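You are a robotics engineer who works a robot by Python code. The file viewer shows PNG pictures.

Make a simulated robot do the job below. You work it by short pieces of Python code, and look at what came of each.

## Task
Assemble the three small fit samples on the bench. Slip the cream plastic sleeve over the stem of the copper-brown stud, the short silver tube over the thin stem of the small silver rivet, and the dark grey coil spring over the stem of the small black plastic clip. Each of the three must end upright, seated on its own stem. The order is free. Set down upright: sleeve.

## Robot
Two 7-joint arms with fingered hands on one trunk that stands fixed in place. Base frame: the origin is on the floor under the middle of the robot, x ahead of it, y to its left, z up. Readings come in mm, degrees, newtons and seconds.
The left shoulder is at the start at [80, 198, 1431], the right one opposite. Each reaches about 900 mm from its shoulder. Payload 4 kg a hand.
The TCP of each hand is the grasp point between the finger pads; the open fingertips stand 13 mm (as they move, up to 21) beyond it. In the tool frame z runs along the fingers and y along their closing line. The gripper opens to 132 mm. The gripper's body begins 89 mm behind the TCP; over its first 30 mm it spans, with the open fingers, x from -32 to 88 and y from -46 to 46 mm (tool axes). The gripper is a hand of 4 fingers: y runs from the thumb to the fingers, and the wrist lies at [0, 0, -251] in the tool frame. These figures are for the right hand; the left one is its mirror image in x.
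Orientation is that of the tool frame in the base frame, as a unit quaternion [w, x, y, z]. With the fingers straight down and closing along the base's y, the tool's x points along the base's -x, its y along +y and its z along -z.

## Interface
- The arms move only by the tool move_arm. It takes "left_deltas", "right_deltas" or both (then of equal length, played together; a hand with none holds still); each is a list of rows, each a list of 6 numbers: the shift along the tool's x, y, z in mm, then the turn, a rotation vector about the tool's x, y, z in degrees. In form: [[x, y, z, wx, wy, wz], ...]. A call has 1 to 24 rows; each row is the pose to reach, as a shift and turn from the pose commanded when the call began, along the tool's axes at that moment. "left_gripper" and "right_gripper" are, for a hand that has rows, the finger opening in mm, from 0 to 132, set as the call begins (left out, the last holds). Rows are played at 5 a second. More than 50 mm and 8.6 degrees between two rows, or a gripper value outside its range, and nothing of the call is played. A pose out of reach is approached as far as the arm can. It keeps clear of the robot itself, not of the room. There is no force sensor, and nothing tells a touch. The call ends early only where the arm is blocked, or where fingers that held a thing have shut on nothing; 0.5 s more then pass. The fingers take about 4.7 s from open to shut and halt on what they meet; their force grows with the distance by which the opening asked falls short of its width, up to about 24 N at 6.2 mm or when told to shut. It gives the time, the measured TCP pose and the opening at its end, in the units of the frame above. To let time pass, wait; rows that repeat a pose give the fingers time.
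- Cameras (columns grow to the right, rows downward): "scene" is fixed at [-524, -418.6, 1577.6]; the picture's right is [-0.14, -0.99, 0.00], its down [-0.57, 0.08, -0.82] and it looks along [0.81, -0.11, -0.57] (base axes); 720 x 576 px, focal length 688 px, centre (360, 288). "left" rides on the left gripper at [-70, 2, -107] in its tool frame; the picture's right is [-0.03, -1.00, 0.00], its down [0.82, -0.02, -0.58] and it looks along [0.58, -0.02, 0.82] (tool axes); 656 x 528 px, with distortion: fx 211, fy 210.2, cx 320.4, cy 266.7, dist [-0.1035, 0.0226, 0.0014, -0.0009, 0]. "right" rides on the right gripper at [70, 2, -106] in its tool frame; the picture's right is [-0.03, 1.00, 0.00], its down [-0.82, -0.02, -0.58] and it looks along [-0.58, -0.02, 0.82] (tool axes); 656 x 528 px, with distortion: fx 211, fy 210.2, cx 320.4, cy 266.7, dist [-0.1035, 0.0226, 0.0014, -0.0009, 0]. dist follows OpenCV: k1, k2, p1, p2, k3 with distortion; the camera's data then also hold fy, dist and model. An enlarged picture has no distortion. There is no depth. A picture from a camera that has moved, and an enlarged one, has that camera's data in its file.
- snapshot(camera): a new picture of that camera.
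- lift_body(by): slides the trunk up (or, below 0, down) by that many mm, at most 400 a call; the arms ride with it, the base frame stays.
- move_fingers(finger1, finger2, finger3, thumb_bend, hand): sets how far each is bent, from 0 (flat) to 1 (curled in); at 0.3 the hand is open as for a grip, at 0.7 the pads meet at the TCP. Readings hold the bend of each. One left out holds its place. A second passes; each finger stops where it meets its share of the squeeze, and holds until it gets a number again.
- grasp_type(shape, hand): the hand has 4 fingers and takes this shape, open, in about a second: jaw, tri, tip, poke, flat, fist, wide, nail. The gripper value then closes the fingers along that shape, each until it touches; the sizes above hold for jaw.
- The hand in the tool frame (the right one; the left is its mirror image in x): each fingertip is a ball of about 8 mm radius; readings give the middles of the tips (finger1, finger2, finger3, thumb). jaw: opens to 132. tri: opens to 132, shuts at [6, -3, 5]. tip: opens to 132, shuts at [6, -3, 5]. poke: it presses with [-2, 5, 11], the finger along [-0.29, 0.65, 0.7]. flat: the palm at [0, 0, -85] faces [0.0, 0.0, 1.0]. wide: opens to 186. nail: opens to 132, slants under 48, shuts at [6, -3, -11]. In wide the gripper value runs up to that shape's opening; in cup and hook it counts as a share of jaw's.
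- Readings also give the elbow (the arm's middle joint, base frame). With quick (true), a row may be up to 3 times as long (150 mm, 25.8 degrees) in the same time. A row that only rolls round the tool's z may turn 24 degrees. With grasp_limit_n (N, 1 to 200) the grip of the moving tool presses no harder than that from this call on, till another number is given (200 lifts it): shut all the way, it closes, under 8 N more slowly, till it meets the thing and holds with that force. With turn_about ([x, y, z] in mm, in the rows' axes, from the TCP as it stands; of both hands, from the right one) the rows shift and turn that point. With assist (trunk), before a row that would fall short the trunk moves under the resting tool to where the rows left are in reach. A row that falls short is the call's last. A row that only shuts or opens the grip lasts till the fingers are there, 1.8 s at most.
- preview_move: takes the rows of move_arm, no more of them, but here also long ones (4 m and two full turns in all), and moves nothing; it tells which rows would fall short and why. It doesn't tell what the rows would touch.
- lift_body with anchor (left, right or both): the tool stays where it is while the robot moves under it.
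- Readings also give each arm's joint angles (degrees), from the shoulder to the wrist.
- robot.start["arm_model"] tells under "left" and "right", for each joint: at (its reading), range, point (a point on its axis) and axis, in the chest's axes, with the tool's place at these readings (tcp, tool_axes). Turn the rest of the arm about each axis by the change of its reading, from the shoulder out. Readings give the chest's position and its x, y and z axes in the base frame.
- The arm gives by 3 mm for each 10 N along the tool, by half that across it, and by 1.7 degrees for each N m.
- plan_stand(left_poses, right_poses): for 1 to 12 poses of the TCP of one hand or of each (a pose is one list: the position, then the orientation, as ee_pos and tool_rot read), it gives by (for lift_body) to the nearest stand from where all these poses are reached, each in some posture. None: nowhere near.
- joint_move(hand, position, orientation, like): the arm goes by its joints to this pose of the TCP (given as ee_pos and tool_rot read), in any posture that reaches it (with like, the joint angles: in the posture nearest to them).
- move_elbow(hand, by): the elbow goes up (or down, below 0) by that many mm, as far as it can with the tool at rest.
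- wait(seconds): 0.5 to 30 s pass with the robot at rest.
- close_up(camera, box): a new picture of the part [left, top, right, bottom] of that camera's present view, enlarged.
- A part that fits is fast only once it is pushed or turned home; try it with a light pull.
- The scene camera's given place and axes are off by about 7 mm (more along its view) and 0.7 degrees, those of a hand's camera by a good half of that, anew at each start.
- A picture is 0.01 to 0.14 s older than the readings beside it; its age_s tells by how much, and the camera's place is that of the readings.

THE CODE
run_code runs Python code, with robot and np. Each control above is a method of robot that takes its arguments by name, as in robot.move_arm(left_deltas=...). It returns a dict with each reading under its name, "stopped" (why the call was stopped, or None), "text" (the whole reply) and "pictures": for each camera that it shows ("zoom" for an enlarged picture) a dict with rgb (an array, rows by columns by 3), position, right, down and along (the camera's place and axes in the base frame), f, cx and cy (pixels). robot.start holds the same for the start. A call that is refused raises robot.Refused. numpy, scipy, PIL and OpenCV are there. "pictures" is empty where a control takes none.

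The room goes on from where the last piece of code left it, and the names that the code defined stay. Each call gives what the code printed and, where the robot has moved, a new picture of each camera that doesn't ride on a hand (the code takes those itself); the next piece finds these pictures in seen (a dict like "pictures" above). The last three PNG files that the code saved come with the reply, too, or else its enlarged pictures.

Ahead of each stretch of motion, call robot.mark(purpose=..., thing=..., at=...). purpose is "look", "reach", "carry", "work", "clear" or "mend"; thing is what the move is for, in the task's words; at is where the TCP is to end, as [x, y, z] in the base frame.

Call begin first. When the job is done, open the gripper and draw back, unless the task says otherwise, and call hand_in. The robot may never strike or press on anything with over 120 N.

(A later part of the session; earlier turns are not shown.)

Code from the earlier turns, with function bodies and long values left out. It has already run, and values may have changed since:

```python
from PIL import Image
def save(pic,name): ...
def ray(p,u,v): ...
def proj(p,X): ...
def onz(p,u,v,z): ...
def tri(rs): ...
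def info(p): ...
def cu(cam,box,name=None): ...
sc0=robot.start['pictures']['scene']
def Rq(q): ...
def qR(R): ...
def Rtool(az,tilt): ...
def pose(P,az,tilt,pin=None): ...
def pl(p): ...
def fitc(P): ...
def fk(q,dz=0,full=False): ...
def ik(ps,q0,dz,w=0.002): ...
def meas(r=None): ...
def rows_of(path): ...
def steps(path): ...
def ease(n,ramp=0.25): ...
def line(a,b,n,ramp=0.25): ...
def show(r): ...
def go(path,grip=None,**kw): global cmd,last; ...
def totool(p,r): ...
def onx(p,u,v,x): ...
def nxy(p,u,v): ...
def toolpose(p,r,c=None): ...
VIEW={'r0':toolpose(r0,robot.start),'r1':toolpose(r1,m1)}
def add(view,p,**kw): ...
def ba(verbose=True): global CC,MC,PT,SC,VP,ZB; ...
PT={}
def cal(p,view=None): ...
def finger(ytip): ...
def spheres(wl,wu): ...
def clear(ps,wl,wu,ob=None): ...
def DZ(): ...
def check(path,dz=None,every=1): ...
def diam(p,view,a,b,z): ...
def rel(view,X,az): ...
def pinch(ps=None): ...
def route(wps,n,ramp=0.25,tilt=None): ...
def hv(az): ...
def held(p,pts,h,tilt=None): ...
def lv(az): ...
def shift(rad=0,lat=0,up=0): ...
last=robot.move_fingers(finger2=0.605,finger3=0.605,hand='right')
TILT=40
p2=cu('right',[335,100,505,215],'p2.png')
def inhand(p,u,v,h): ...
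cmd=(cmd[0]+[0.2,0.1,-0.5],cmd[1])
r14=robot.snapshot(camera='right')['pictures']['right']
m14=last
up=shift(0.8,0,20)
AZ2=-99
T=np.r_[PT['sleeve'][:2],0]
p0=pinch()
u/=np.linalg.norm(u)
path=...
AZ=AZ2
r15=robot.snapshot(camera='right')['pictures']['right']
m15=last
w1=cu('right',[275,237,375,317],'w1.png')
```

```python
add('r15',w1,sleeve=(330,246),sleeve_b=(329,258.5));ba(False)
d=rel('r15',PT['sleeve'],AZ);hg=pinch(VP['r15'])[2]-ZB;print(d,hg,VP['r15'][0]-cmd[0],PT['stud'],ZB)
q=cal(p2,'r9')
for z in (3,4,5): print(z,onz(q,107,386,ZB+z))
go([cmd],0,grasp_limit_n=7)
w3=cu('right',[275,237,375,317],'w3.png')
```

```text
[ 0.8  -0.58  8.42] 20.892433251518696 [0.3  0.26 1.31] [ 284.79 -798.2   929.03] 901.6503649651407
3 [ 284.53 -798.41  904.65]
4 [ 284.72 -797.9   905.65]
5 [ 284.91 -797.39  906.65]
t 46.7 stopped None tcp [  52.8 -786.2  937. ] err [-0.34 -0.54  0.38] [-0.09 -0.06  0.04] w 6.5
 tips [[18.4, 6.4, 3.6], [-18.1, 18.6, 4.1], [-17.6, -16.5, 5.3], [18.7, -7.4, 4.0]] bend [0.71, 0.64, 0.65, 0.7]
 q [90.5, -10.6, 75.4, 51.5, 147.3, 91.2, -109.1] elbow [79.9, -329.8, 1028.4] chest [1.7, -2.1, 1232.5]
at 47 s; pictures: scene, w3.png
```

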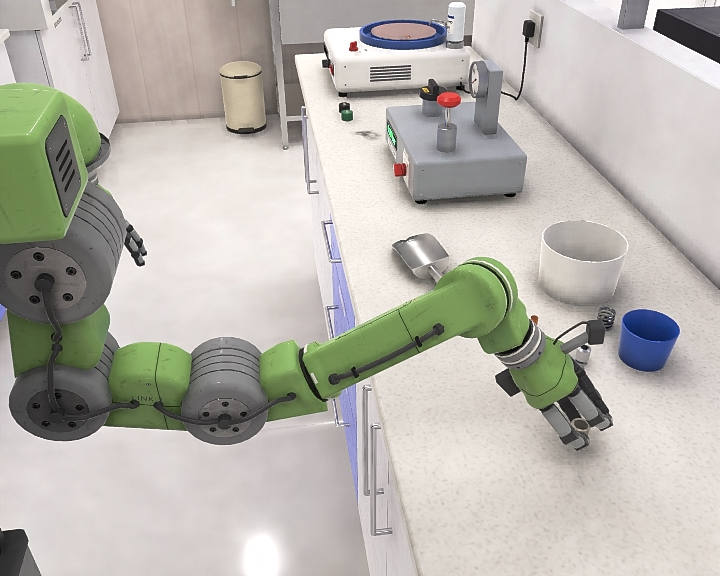

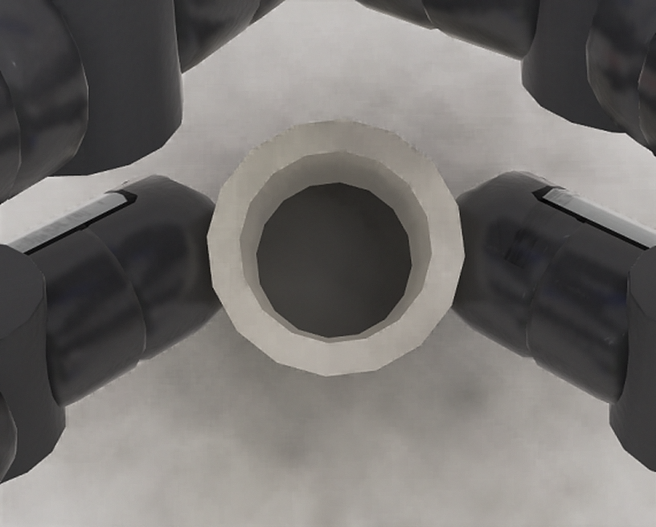

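```python
tp=inhand(w3,334.5,260.5,-20.9);print(tp,inhand(w3,335.5,248,8.4))
cmd=(cmd[0]+[0.1,0.0,1.0],cmd[1])
AZ2=-86
T=np.r_[PT['stud'][:2],0]-tp[0]*hv(AZ2)-tp[1]*lv(AZ2)
p0=pinch();u=(T-p0)*[1,1,0];u/=np.linalg.norm(u)
path=route([[*p0,AZ],[*(p0+[0,0,11]),AZ],[*(p0+35*u+[0,0,40]),AZ+2],[*(T-35*u+[0,0,970]),AZ2-1.5],[*(T+[0,0,955.5]),AZ2]],14,0.3);check(path)
print(clear(path[-1],22,0),clear(pose(T+[0,0,926],AZ2,TILT),40,40))
robot.mark(purpose='carry',thing='cream plastic sleeve',at=[float(v) for v in pose(T+[0,0,926.5],AZ2,TILT)[0]])
go(path);AZ=AZ2
r16=robot.snapshot(camera='right')['pictures']['right'];m16=last;save(r16,'r16.png')
x1=cu('right',[291,249,361,305],'x1.png')
x2=cu('right',[280,100,370,172],'x2.png')
VIEW['r16']=toolpose(r16,m16);print(pinch(VIEW['r16']),pinch())
```

```text
[  0.58  -1.12 -20.9 ] [ 0.63 -1.11  8.4 ]
qmin [  67.  -10.   68.   39.  140.   92. -110.] qmax [  90.    9.   78.   51.  147.   97. -100.] e 0.0 step [27.65  1.66]
every row is in reach
right fingertips at the last pose, as now bent (base frame): [[280.0, -826.0, 979.0], [268.0, -800.0, 955.0], [302.0, -798.0, 955.0], [294.0, -825.0, 979.0]]
{'beaker': 56.0, 'cup': 89.1} {'beaker': 49.4, 'cup': 77.7}
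t 52.2 stopped None tcp [ 286.7 -809.5  970. ] err [-0.03 -0.99 -0.86] [ 0.02  0.08 -0.23] w 7.3
 tips [[18.4, 6.8, 3.5], [-17.8, 18.9, 4.7], [-17.6, -16.5, 5.3], [18.7, -7.4, 4.0]] bend [0.71, 0.64, 0.65, 0.7]
 q [66.7, 9.4, 66.9, 40.1, 139.2, 93.6, -100.1] elbow [159.6, -380.2, 1058.2] chest [2.5, -2.4, 1232.5]
[ 285.66 -797.67  955.44] [ 285.87 -797.55  955.5 ]
at 53 s; pictures: scene, r16.png, x1.png, x2.png
```

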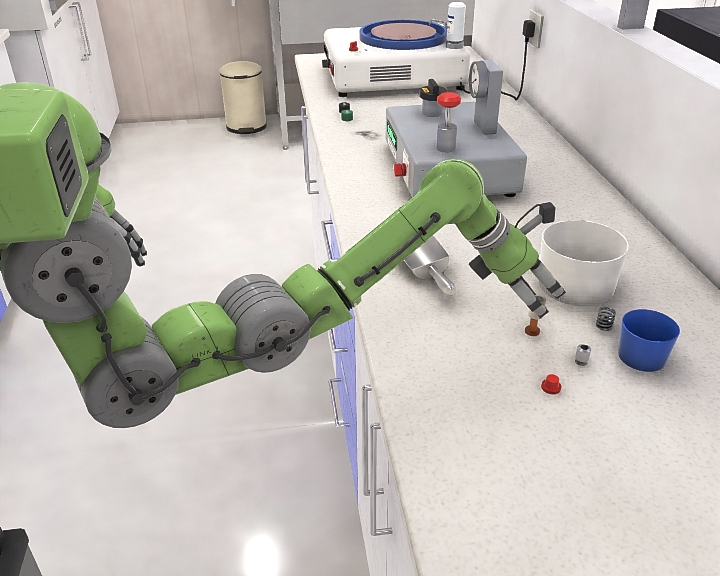

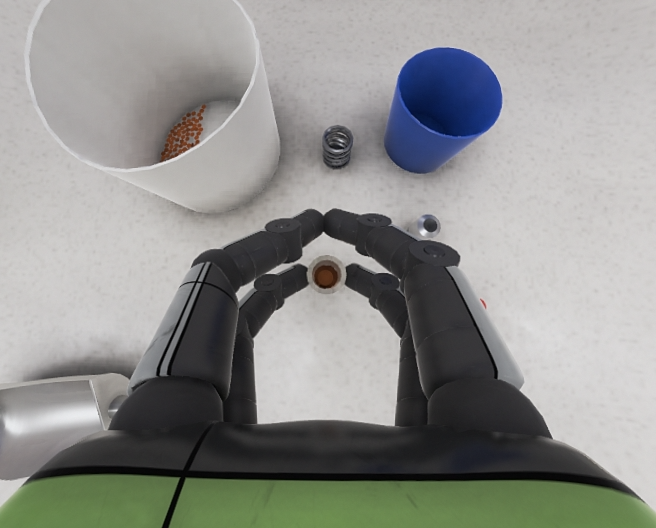

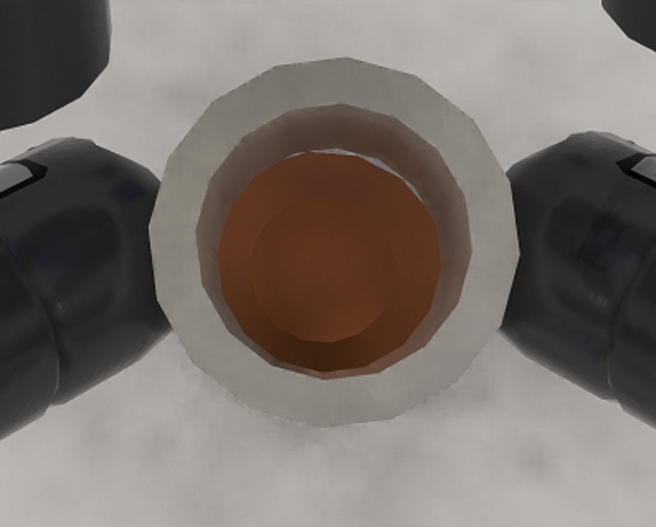

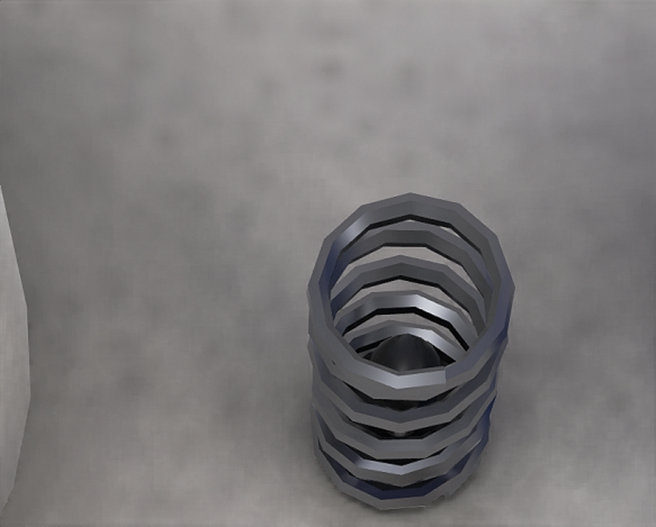

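```python
add('r16',x1,stud=(324.5,270));add('r16',x2,spr2=(411,292));ba(False)
d=rel('r16',PT['stud'],AZ);h0=pinch(VP['r16'])[2]-ZB
tp=inhand(x1,329.5,260.5,-20.9);print(d,h0,tp,inhand(x1,334.5,241.5,8.4))
p0=pinch();c=(d[0]-tp[0])*hv(AZ)+(d[1]-tp[1])*lv(AZ);dz=(3.7+20.9)-h0
path=route([[*p0,AZ],[*(p0+c+[0,0,-5]),AZ],[*(p0+c+[0,0,dz]),AZ]],7,0.3);check(path)
go(path)
r17=robot.snapshot(camera='right')['pictures']['right'];m17=last
x3=cu('right',[291,249,361,305],'x3.png')
x4=cu('scene',[490,285,570,349],'x4.png')
VIEW['r17']=toolpose(r17,m17);print(pinch(VIEW['r17']),pinch())
```

```text
[ -0.09  -0.77 -26.4 ] 53.79108349251942 [  0.51  -1.16 -20.9 ] [ 0.63 -1.38  8.4 ]
qmin [  66.    8.   64.   40.  140.   89. -100.] qmax [ 67.  10.  66.  41. 141.  93. -98.] e 0.0 step [5.97 0.  ]
every row is in reach
right fingertips at the last pose, as now bent (base frame): [[281.0, -826.0, 950.0], [267.0, -800.0, 926.0], [302.0, -797.0, 926.0], [295.0, -825.0, 950.0]]
t 56.8 stopped None tcp [ 288.  -809.7  941.4] err [ 0.92 -1.81 -0.27] [ 0.13  0.13 -0.34] w 7.3
 tips [[18.4, 6.8, 3.5], [-17.9, 17.9, 5.4], [-17.6, -16.5, 5.3], [18.7, -7.4, 4.0]] bend [0.71, 0.64, 0.65, 0.7]
 q [66.5, 7.3, 65.5, 39.9, 140.9, 89.0, -97.3] elbow [158.6, -373.0, 1051.3] chest [2.4, -2.2, 1232.8]
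[ 286.79 -797.93  926.49] [ 286.22 -796.92  926.31]
at 57 s; pictures: scene, x3.png, x4.png
```

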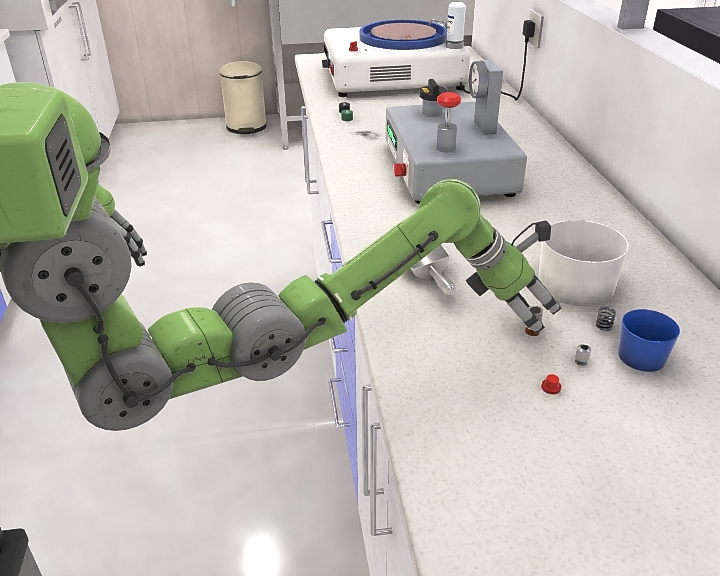

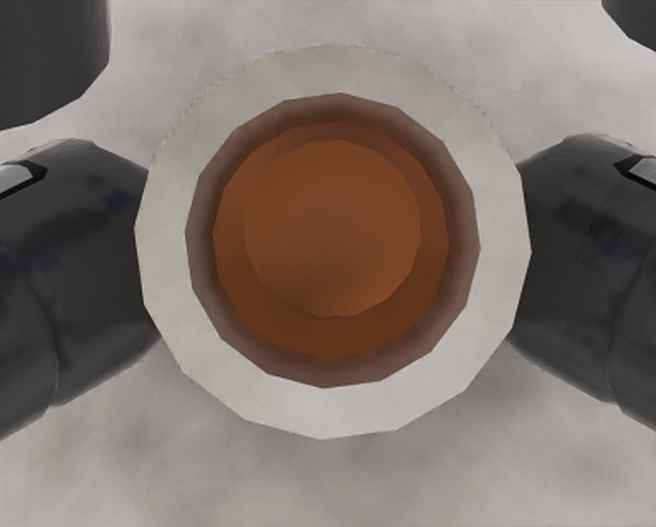

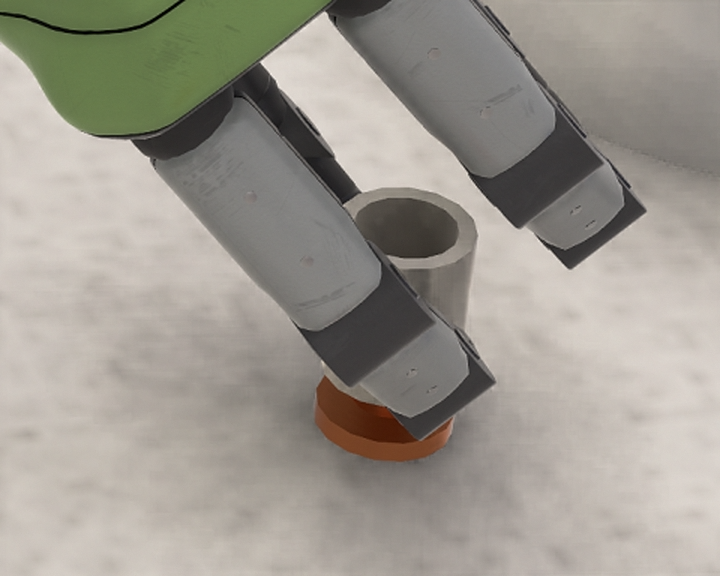

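```python
print('top',tri([ray(cal(x4,'S'),408,228),ray(cal(x3,VIEW['r17']),333,241)]))
robot.mark(purpose='clear',thing='cream plastic sleeve',at=[float(v) for v in cmd[0]])
go([cmd],34)
x5=cu('right',[291,249,361,305],'x5.png')
x6=cu('scene',[490,285,570,349],'x6.png')
x7=cu('right',[293,85,383,157],'x7.png');m18=last
VIEW['r18']=toolpose(x7,m18)
```

```text
top (array([ 285.69, -798.05,  942.44]), [np.float64(0.2902767188305089), np.float64(0.2902767188304532)])
t 58.4 stopped None tcp [ 285.9 -807.6  940. ] err [-1.18  0.29 -1.67] [ 0.02  0.08 -0.23] w 33.7
 tips [[17.9, 25.2, 4.6], [-17.8, 24.8, 4.7], [-17.9, -25.6, 5.2], [18.3, -25.4, 4.5]] bend [0.6, 0.6, 0.6, 0.6]
 q [66.5, 7.2, 65.5, 40.0, 140.9, 88.9, -97.3] elbow [156.5, -373.2, 1053.8] chest [2.4, -2.2, 1232.8]
at 58 s; pictures: scene, x5.png, x6.png, x7.png
```

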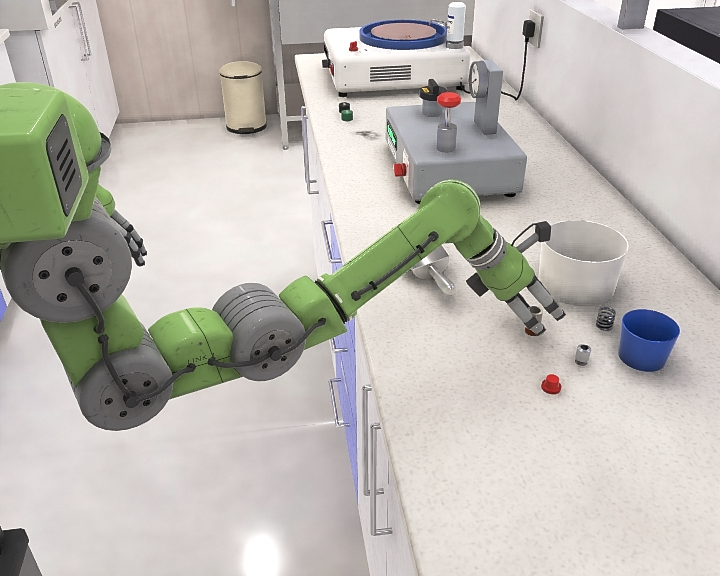

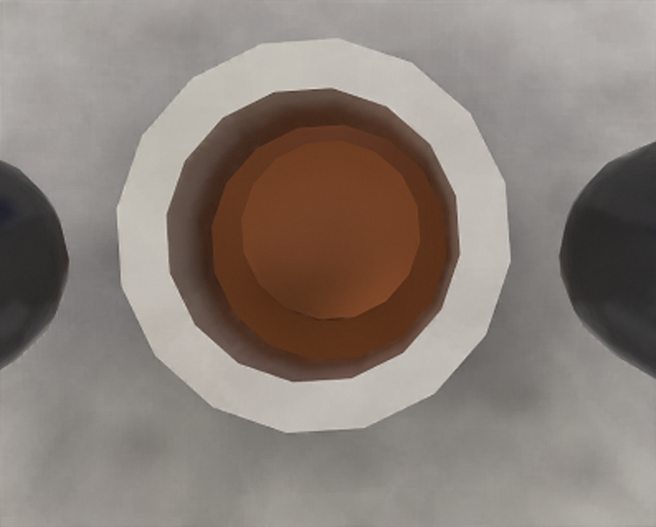

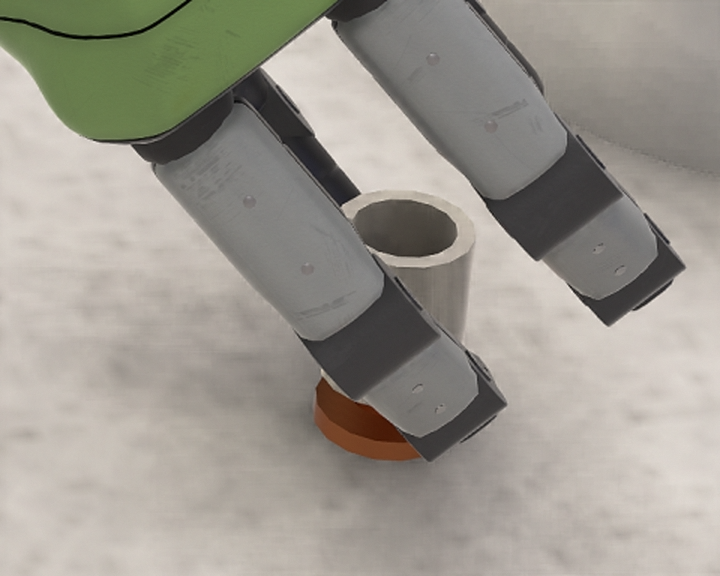

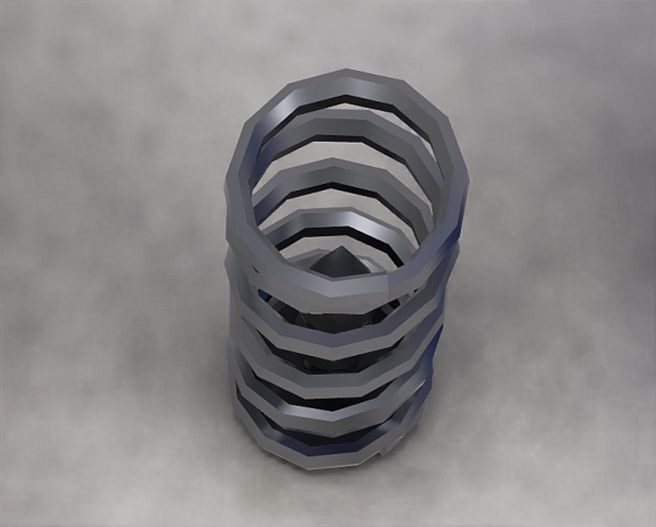

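```python
add('r18',x7,spr2=(346,183),clip=(342,245));ba(False);pz=pinch(VP['r18'])[2];print(pinch(VP['r18']),pinch())
b=inhand(x5,331,242,912.8-pz);t=inhand(x5,313.5,235,942-pz);s=inhand(x5,331,230,929-pz);print(b,t,s)
robot.mark(purpose='work',thing='cream plastic sleeve',at=[float(v) for v in cmd[0]+[0,0,22]])
go(line(cmd,shift(s[0]-0.5,s[1]+0.3,955-pz),4,0.3))
go([cmd],0,grasp_limit_n=12)
r19=robot.snapshot(camera='right')['pictures']['right'];m19=last
y1=cu('right',[291,249,361,305],'y1.png')
y2=cu('scene',[490,285,570,349],'y2.png')
y3=cu('right',[290,108,380,180],'y3.png')
VIEW['r19']=toolpose(r19,m19);print(pinch(VIEW['r19']),pinch())
```

```text
[ 286.21 -796.83  924.55] [ 286.22 -796.92  926.31]
[  1.55  -1.25 -11.75] [ 0.61 -0.05 17.45] [ 1.59 -1.17  4.45]
t 59.5 stopped None tcp [ 287.5 -810.4  971.6] err [ 1.21 -1.36 -0.52] [-0.05  0.15 -0.26] w 34.0
 tips [[17.9, 25.2, 4.6], [-17.8, 24.8, 4.7], [-17.9, -25.6, 5.2], [18.3, -25.4, 4.5]] bend [0.6, 0.6, 0.6, 0.6]
 q [66.7, 9.3, 67.7, 39.0, 139.5, 93.0, -99.8] elbow [158.3, -379.8, 1064.7] chest [2.4, -2.4, 1232.8]
t 61.4 stopped None tcp [ 287.5 -810.3  971.1] err [ 1.21 -1.26 -1.02] [ 0.02  0.08 -0.23] w 0.0
 tips [[18.1, 7.7, 7.4], [-17.8, 7.6, 7.1], [-17.7, -5.7, 6.5], [17.8, -6.9, 5.8]] bend [0.7, 0.7, 0.71, 0.7]
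 q [66.7, 9.2, 67.7, 39.0, 139.5, 93.0, -99.8] elbow [154.8, -381.7, 1064.6] chest [2.5, -2.3, 1232.8]
[ 286.58 -798.97  956.4 ] [ 285.42 -798.07  956.76]
at 62 s; pictures: scene, y1.png, y2.png, y3.png
```

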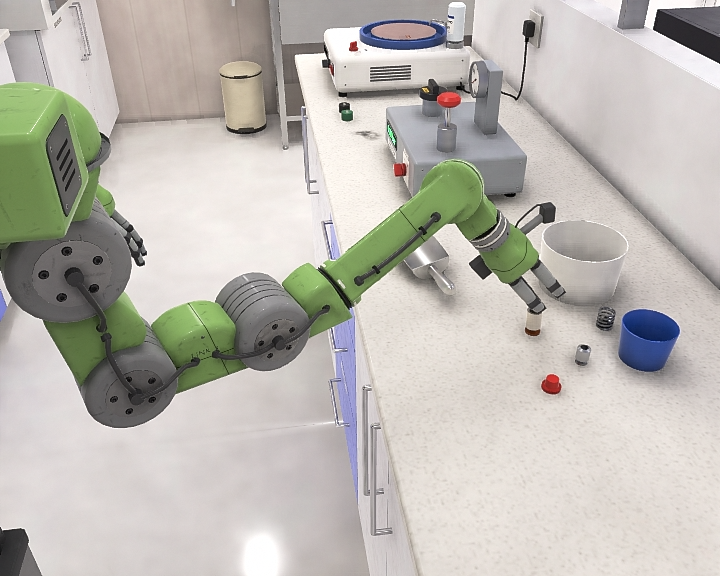

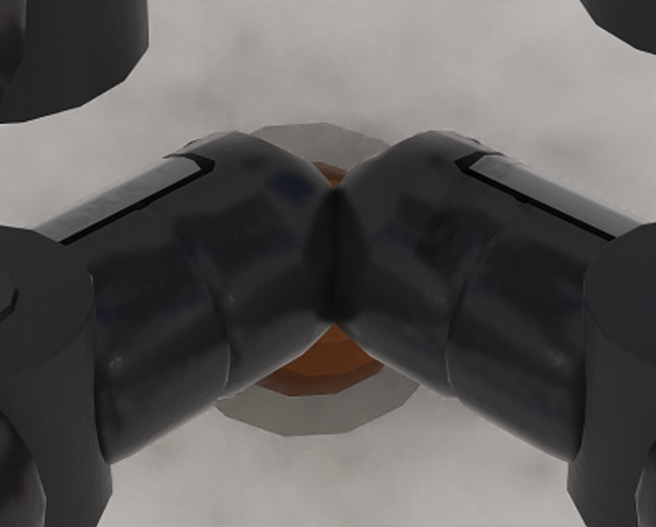

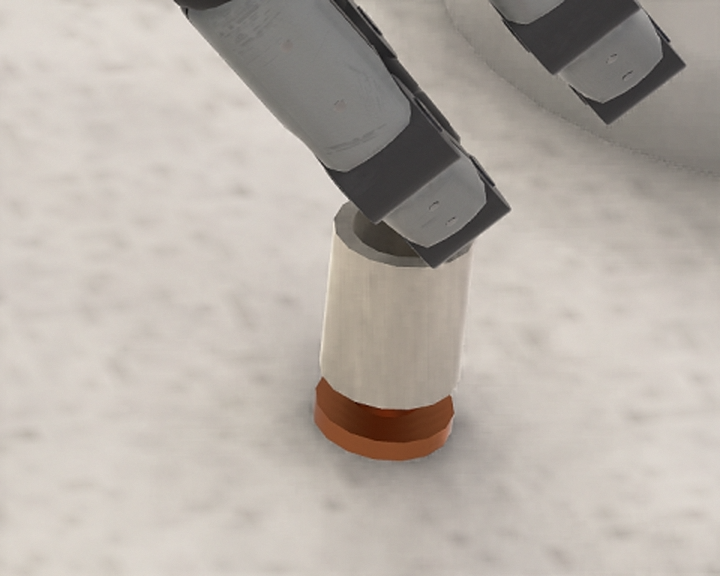

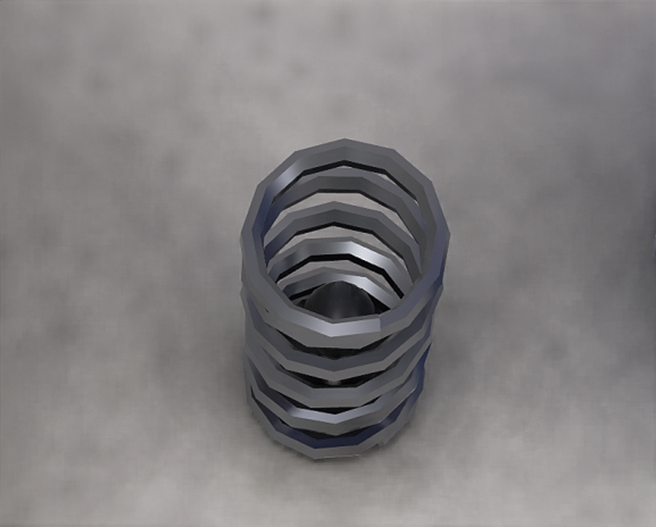

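```python
add('r19',y3,spr2=(345,238));ba(False);pz=pinch(VP['r19'])[2];print(pinch(VP['r19']),inhand(y1,313,279,942-pz),inhand(y1,335,256,0))
p0=pinch();c=-0.9*hv(AZ)+0.5*lv(AZ)
go(route([[*p0,AZ],[*(p0+0.7*c+[0,0,-5]),AZ],[*(p0+c+[0,0,942.3-pz]),AZ]],6,0.3))
r20=robot.snapshot(camera='right')['pictures']['right'];m20=last
y4=cu('right',[291,249,361,305],'y4.png')
y5=cu('scene',[490,285,570,349],'y5.png')
print(pinch(toolpose(r20,m20)),pinch())
```

```text
[ 285.7  -798.43  956.02] [ -1.14   0.14 -14.02] [ 0.03 -1.45  0.  ]
t 63.8 stopped None tcp [ 285.3 -808.2  964.1] err [-1.42 -0.1   5.69] [-0.31  0.04 -0.31] w 0.0
 tips [[17.6, 5.9, 4.8], [-18.2, 8.6, 4.0], [-18.8, -4.2, 4.3], [17.8, -6.0, 5.4]] bend [0.71, 0.7, 0.72, 0.7]
 q [66.5, 8.5, 67.0, 39.6, 139.8, 91.6, -98.9] elbow [159.3, -378.2, 1062.7] chest [2.3, -0.6, 1233.4]
[ 285.43 -797.79  949.12] [ 285.86 -797.14  943.05]
at 64 s; pictures: scene, y4.png, y5.png
```

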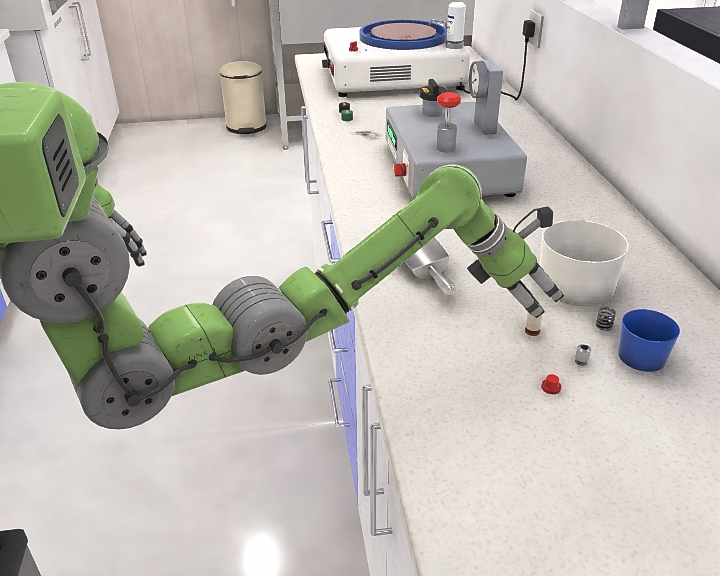

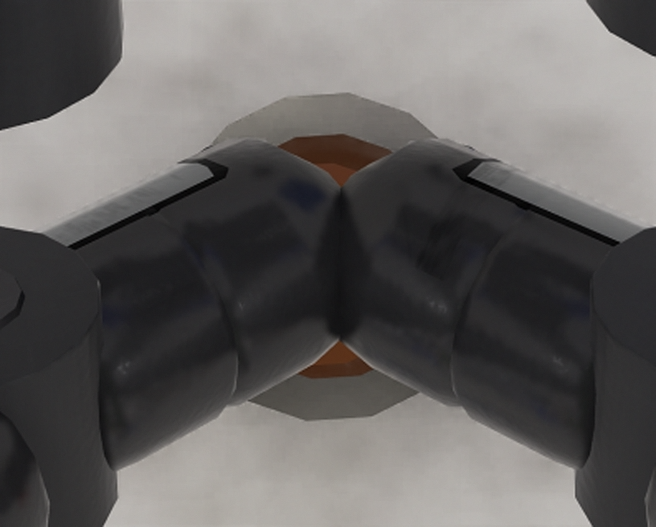

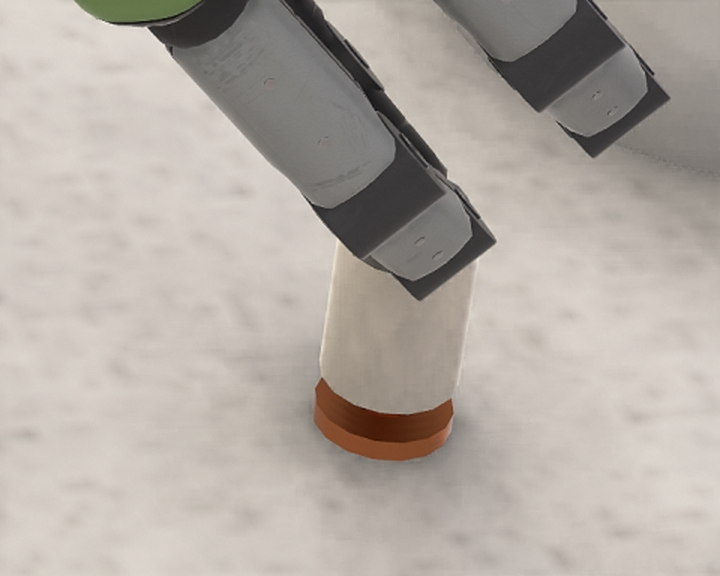

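```python
fin=pose([280,-705,1005],AZ,TILT)
robot.mark(purpose='clear',thing='cream plastic sleeve',at=[float(v) for v in fin[0]])
go(line(cmd,shift(0.5,0,19),4,0.3))
y6=cu('scene',[490,285,570,349],'y6.png')
y7=cu('right',[291,249,361,305],'y7.png')
```

```text
t 65.1 stopped None tcp [ 286.  -809.2  976.6] err [-0.76 -0.6  -0.81] [ 0.13  0.13 -0.34] w 1.4
 tips [[17.6, 5.9, 4.8], [-18.0, 9.2, 3.6], [-17.9, -6.1, 3.9], [17.6, -6.8, 4.1]] bend [0.71, 0.7, 0.71, 0.7]
 q [66.6, 9.4, 68.2, 39.1, 139.1, 94.0, -100.3] elbow [157.6, -378.4, 1065.2] chest [3.0, -2.5, 1232.0]
at 65 s; pictures: scene, y6.png, y7.png
```

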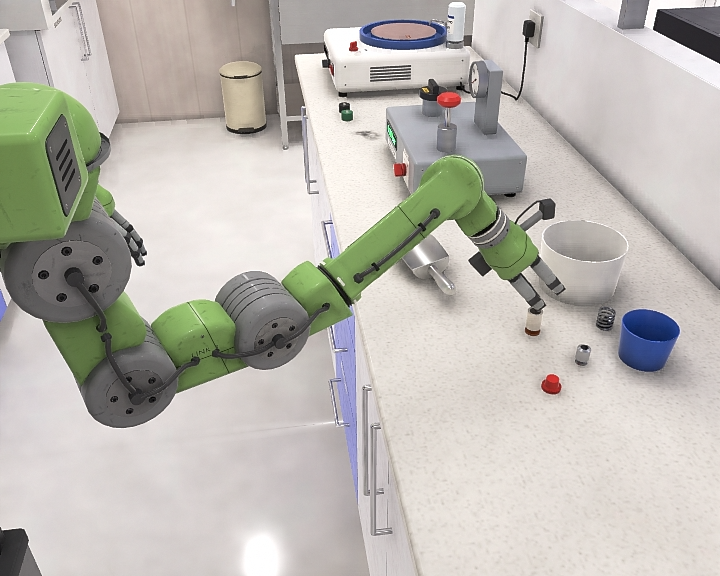

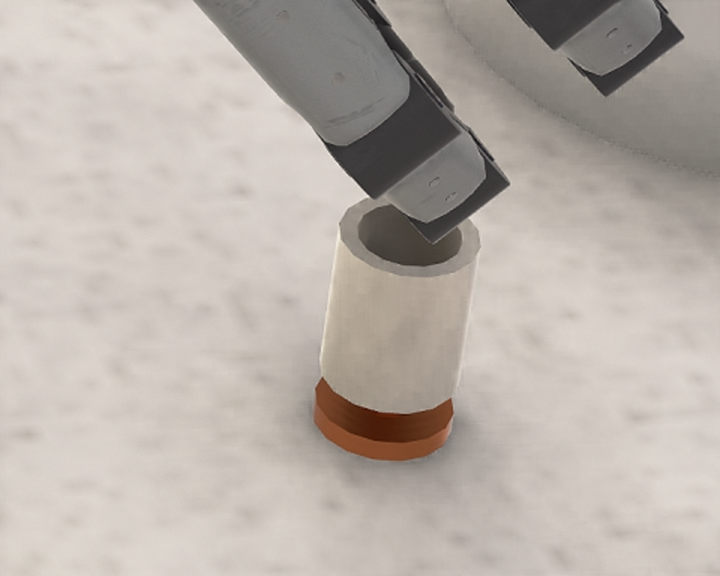

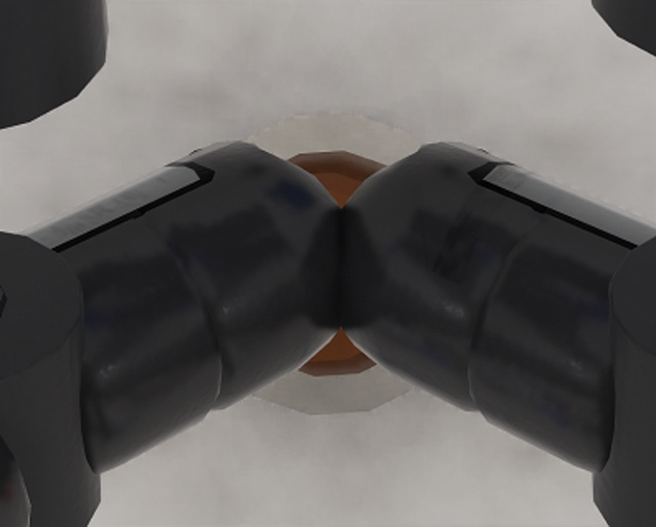

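```python
path=line(cmd,fin,9,0.3);check(path)
go(path,80,grasp_limit_n=200)
r21=robot.snapshot(camera='right')['pictures']['right'];m21=last
VIEW['r21']=toolpose(r21,m21)
uv=proj(cal(r21,VIEW['r21']),[[285,-798,920],[203,-845,920],[280,-915,920]]);print(uv)
c=(uv.min(0)+uv.max(0))/2
e1=cu('right',[c[0]-90,c[1]-72,c[0]+90,c[1]+72],'e1.png')
e2=cu('scene',[510,285,630,381],'e2.png')
s=robot.snapshot(camera='scene')['pictures']['scene']
df=np.abs(s['rgb'].astype(int)-sc0['rgb'].astype(int)).max(2);Image.fromarray(np.clip(df*3,0,255).astype('uint8')).save('df.png')
```

```text
qmin [  62.  -12.   68.   39.  130.   94. -106.] qmax [  66.    9.   87.   52.  139.  109. -101.] e 0.0 step [16.15  0.  ]
every row is in reach
right fingertips at the last pose, as now bent (base frame): [[276.0, -734.0, 1028.0], [271.0, -706.0, 1005.0], [285.0, -705.0, 1005.0], [289.0, -733.0, 1028.0]]
t 67.4 stopped None tcp [ 278.7 -716.  1019.3] err [-2.17 -0.04 -1.06] [ 0.02  0.08 -0.23] w 81.3
 tips [[18.5, 47.8, 5.3], [-18.7, 48.2, 5.0], [-18.3, -47.9, 4.6], [17.6, -47.7, 5.0]] bend [0.46, 0.46, 0.46, 0.45]
 q [62.3, -11.4, 85.8, 53.2, 129.6, 109.5, -106.5] elbow [143.9, -321.2, 1050.7] chest [3.7, -1.8, 1230.2]
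[[323.48 194.62]
 [397.78 160.13]
 [332.63 104.74]]
at 67 s; pictures: scene, e1.png, e2.png, df.png
```

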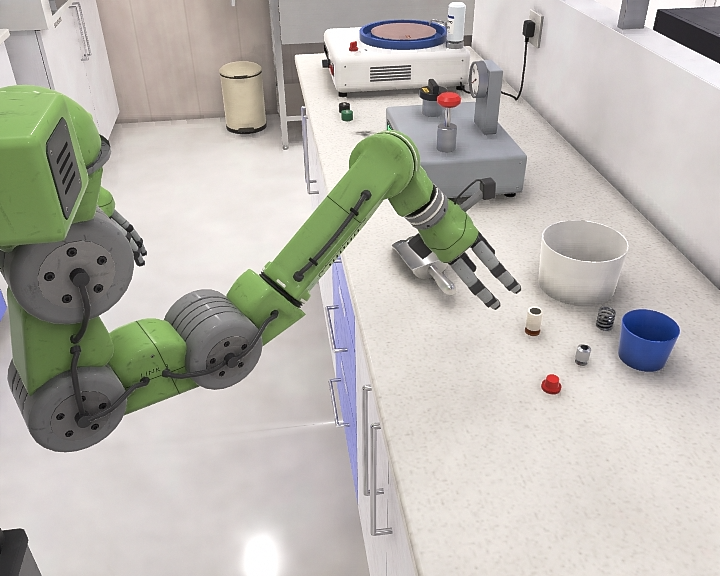

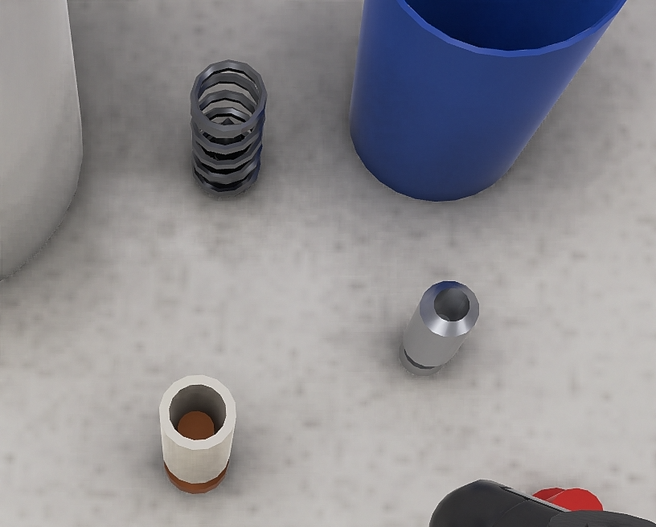

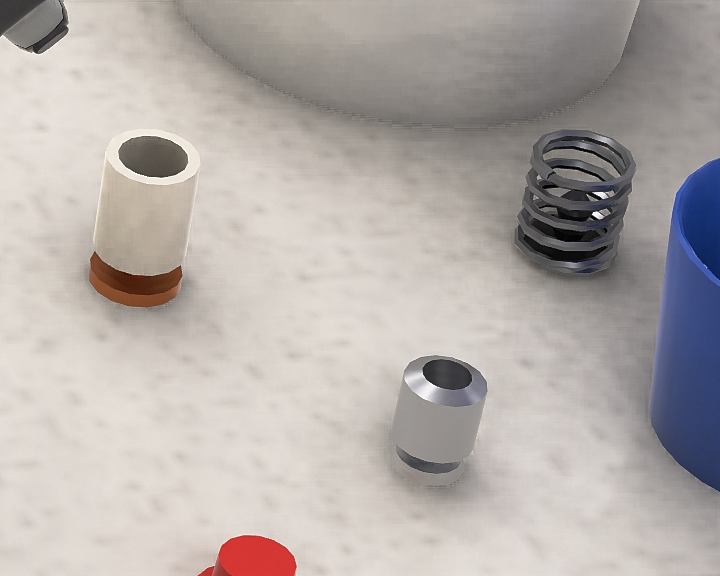

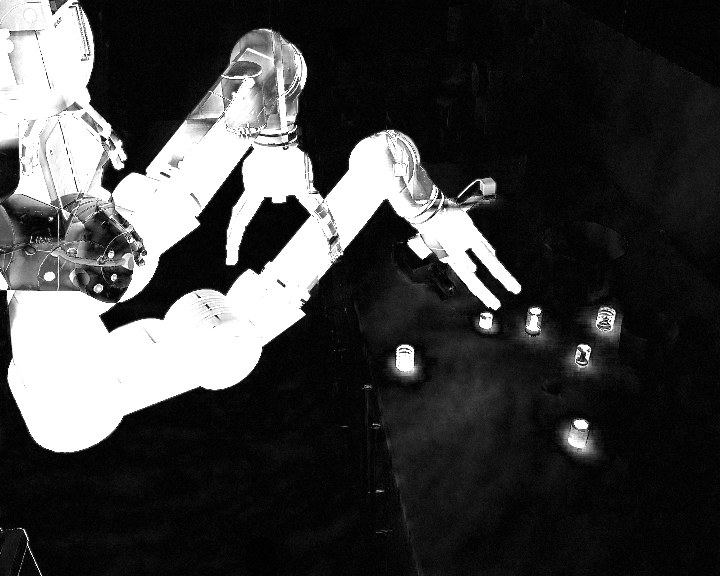

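```python
add('r21',e1,spr2=(229,98));ba(False)
for nm,a,b,st,L in (('sleeve',(153,157),(197.5,412),'stud',29.4),('tube',(447.5,374.5),(452,304),'rivet',19.4),('spring',(583,160),(229,98),'clip',27.5)):
    X,e=tri([ray(cal(e2,'S'),*a),ray(cal(e1,'r21'),*b)]);o=X[:2]-PT[st][:2]
    print(nm,X,np.array(e),'top off axis',o,'lean',round(np.degrees(np.linalg.norm(o)/L),1),'bottom over bench',round(X[2]-L-ZB,1),'stem inside',round(PT[st][2]-(X[2]-L),1))
```

```text
sleeve [ 284.7  -797.97  941.71] [0.12 0.12] top off axis [-0.08  0.26] lean 0.5 bottom over bench 10.6 stem inside 16.8
tube [ 202.95 -844.75  929.56] [0.19 0.19] top off axis [-0.06  0.28] lean 0.8 bottom over bench 8.5 stem inside 9.0
spring [ 280.26 -915.21  930.69] [0.13 0.13] top off axis [0.2  0.79] lean 1.7 bottom over bench 1.5 stem inside 18.9
at 67 s; pictures: none, as the robot has not moved
```

Request:
hand_in()

```text
Handed in.
```

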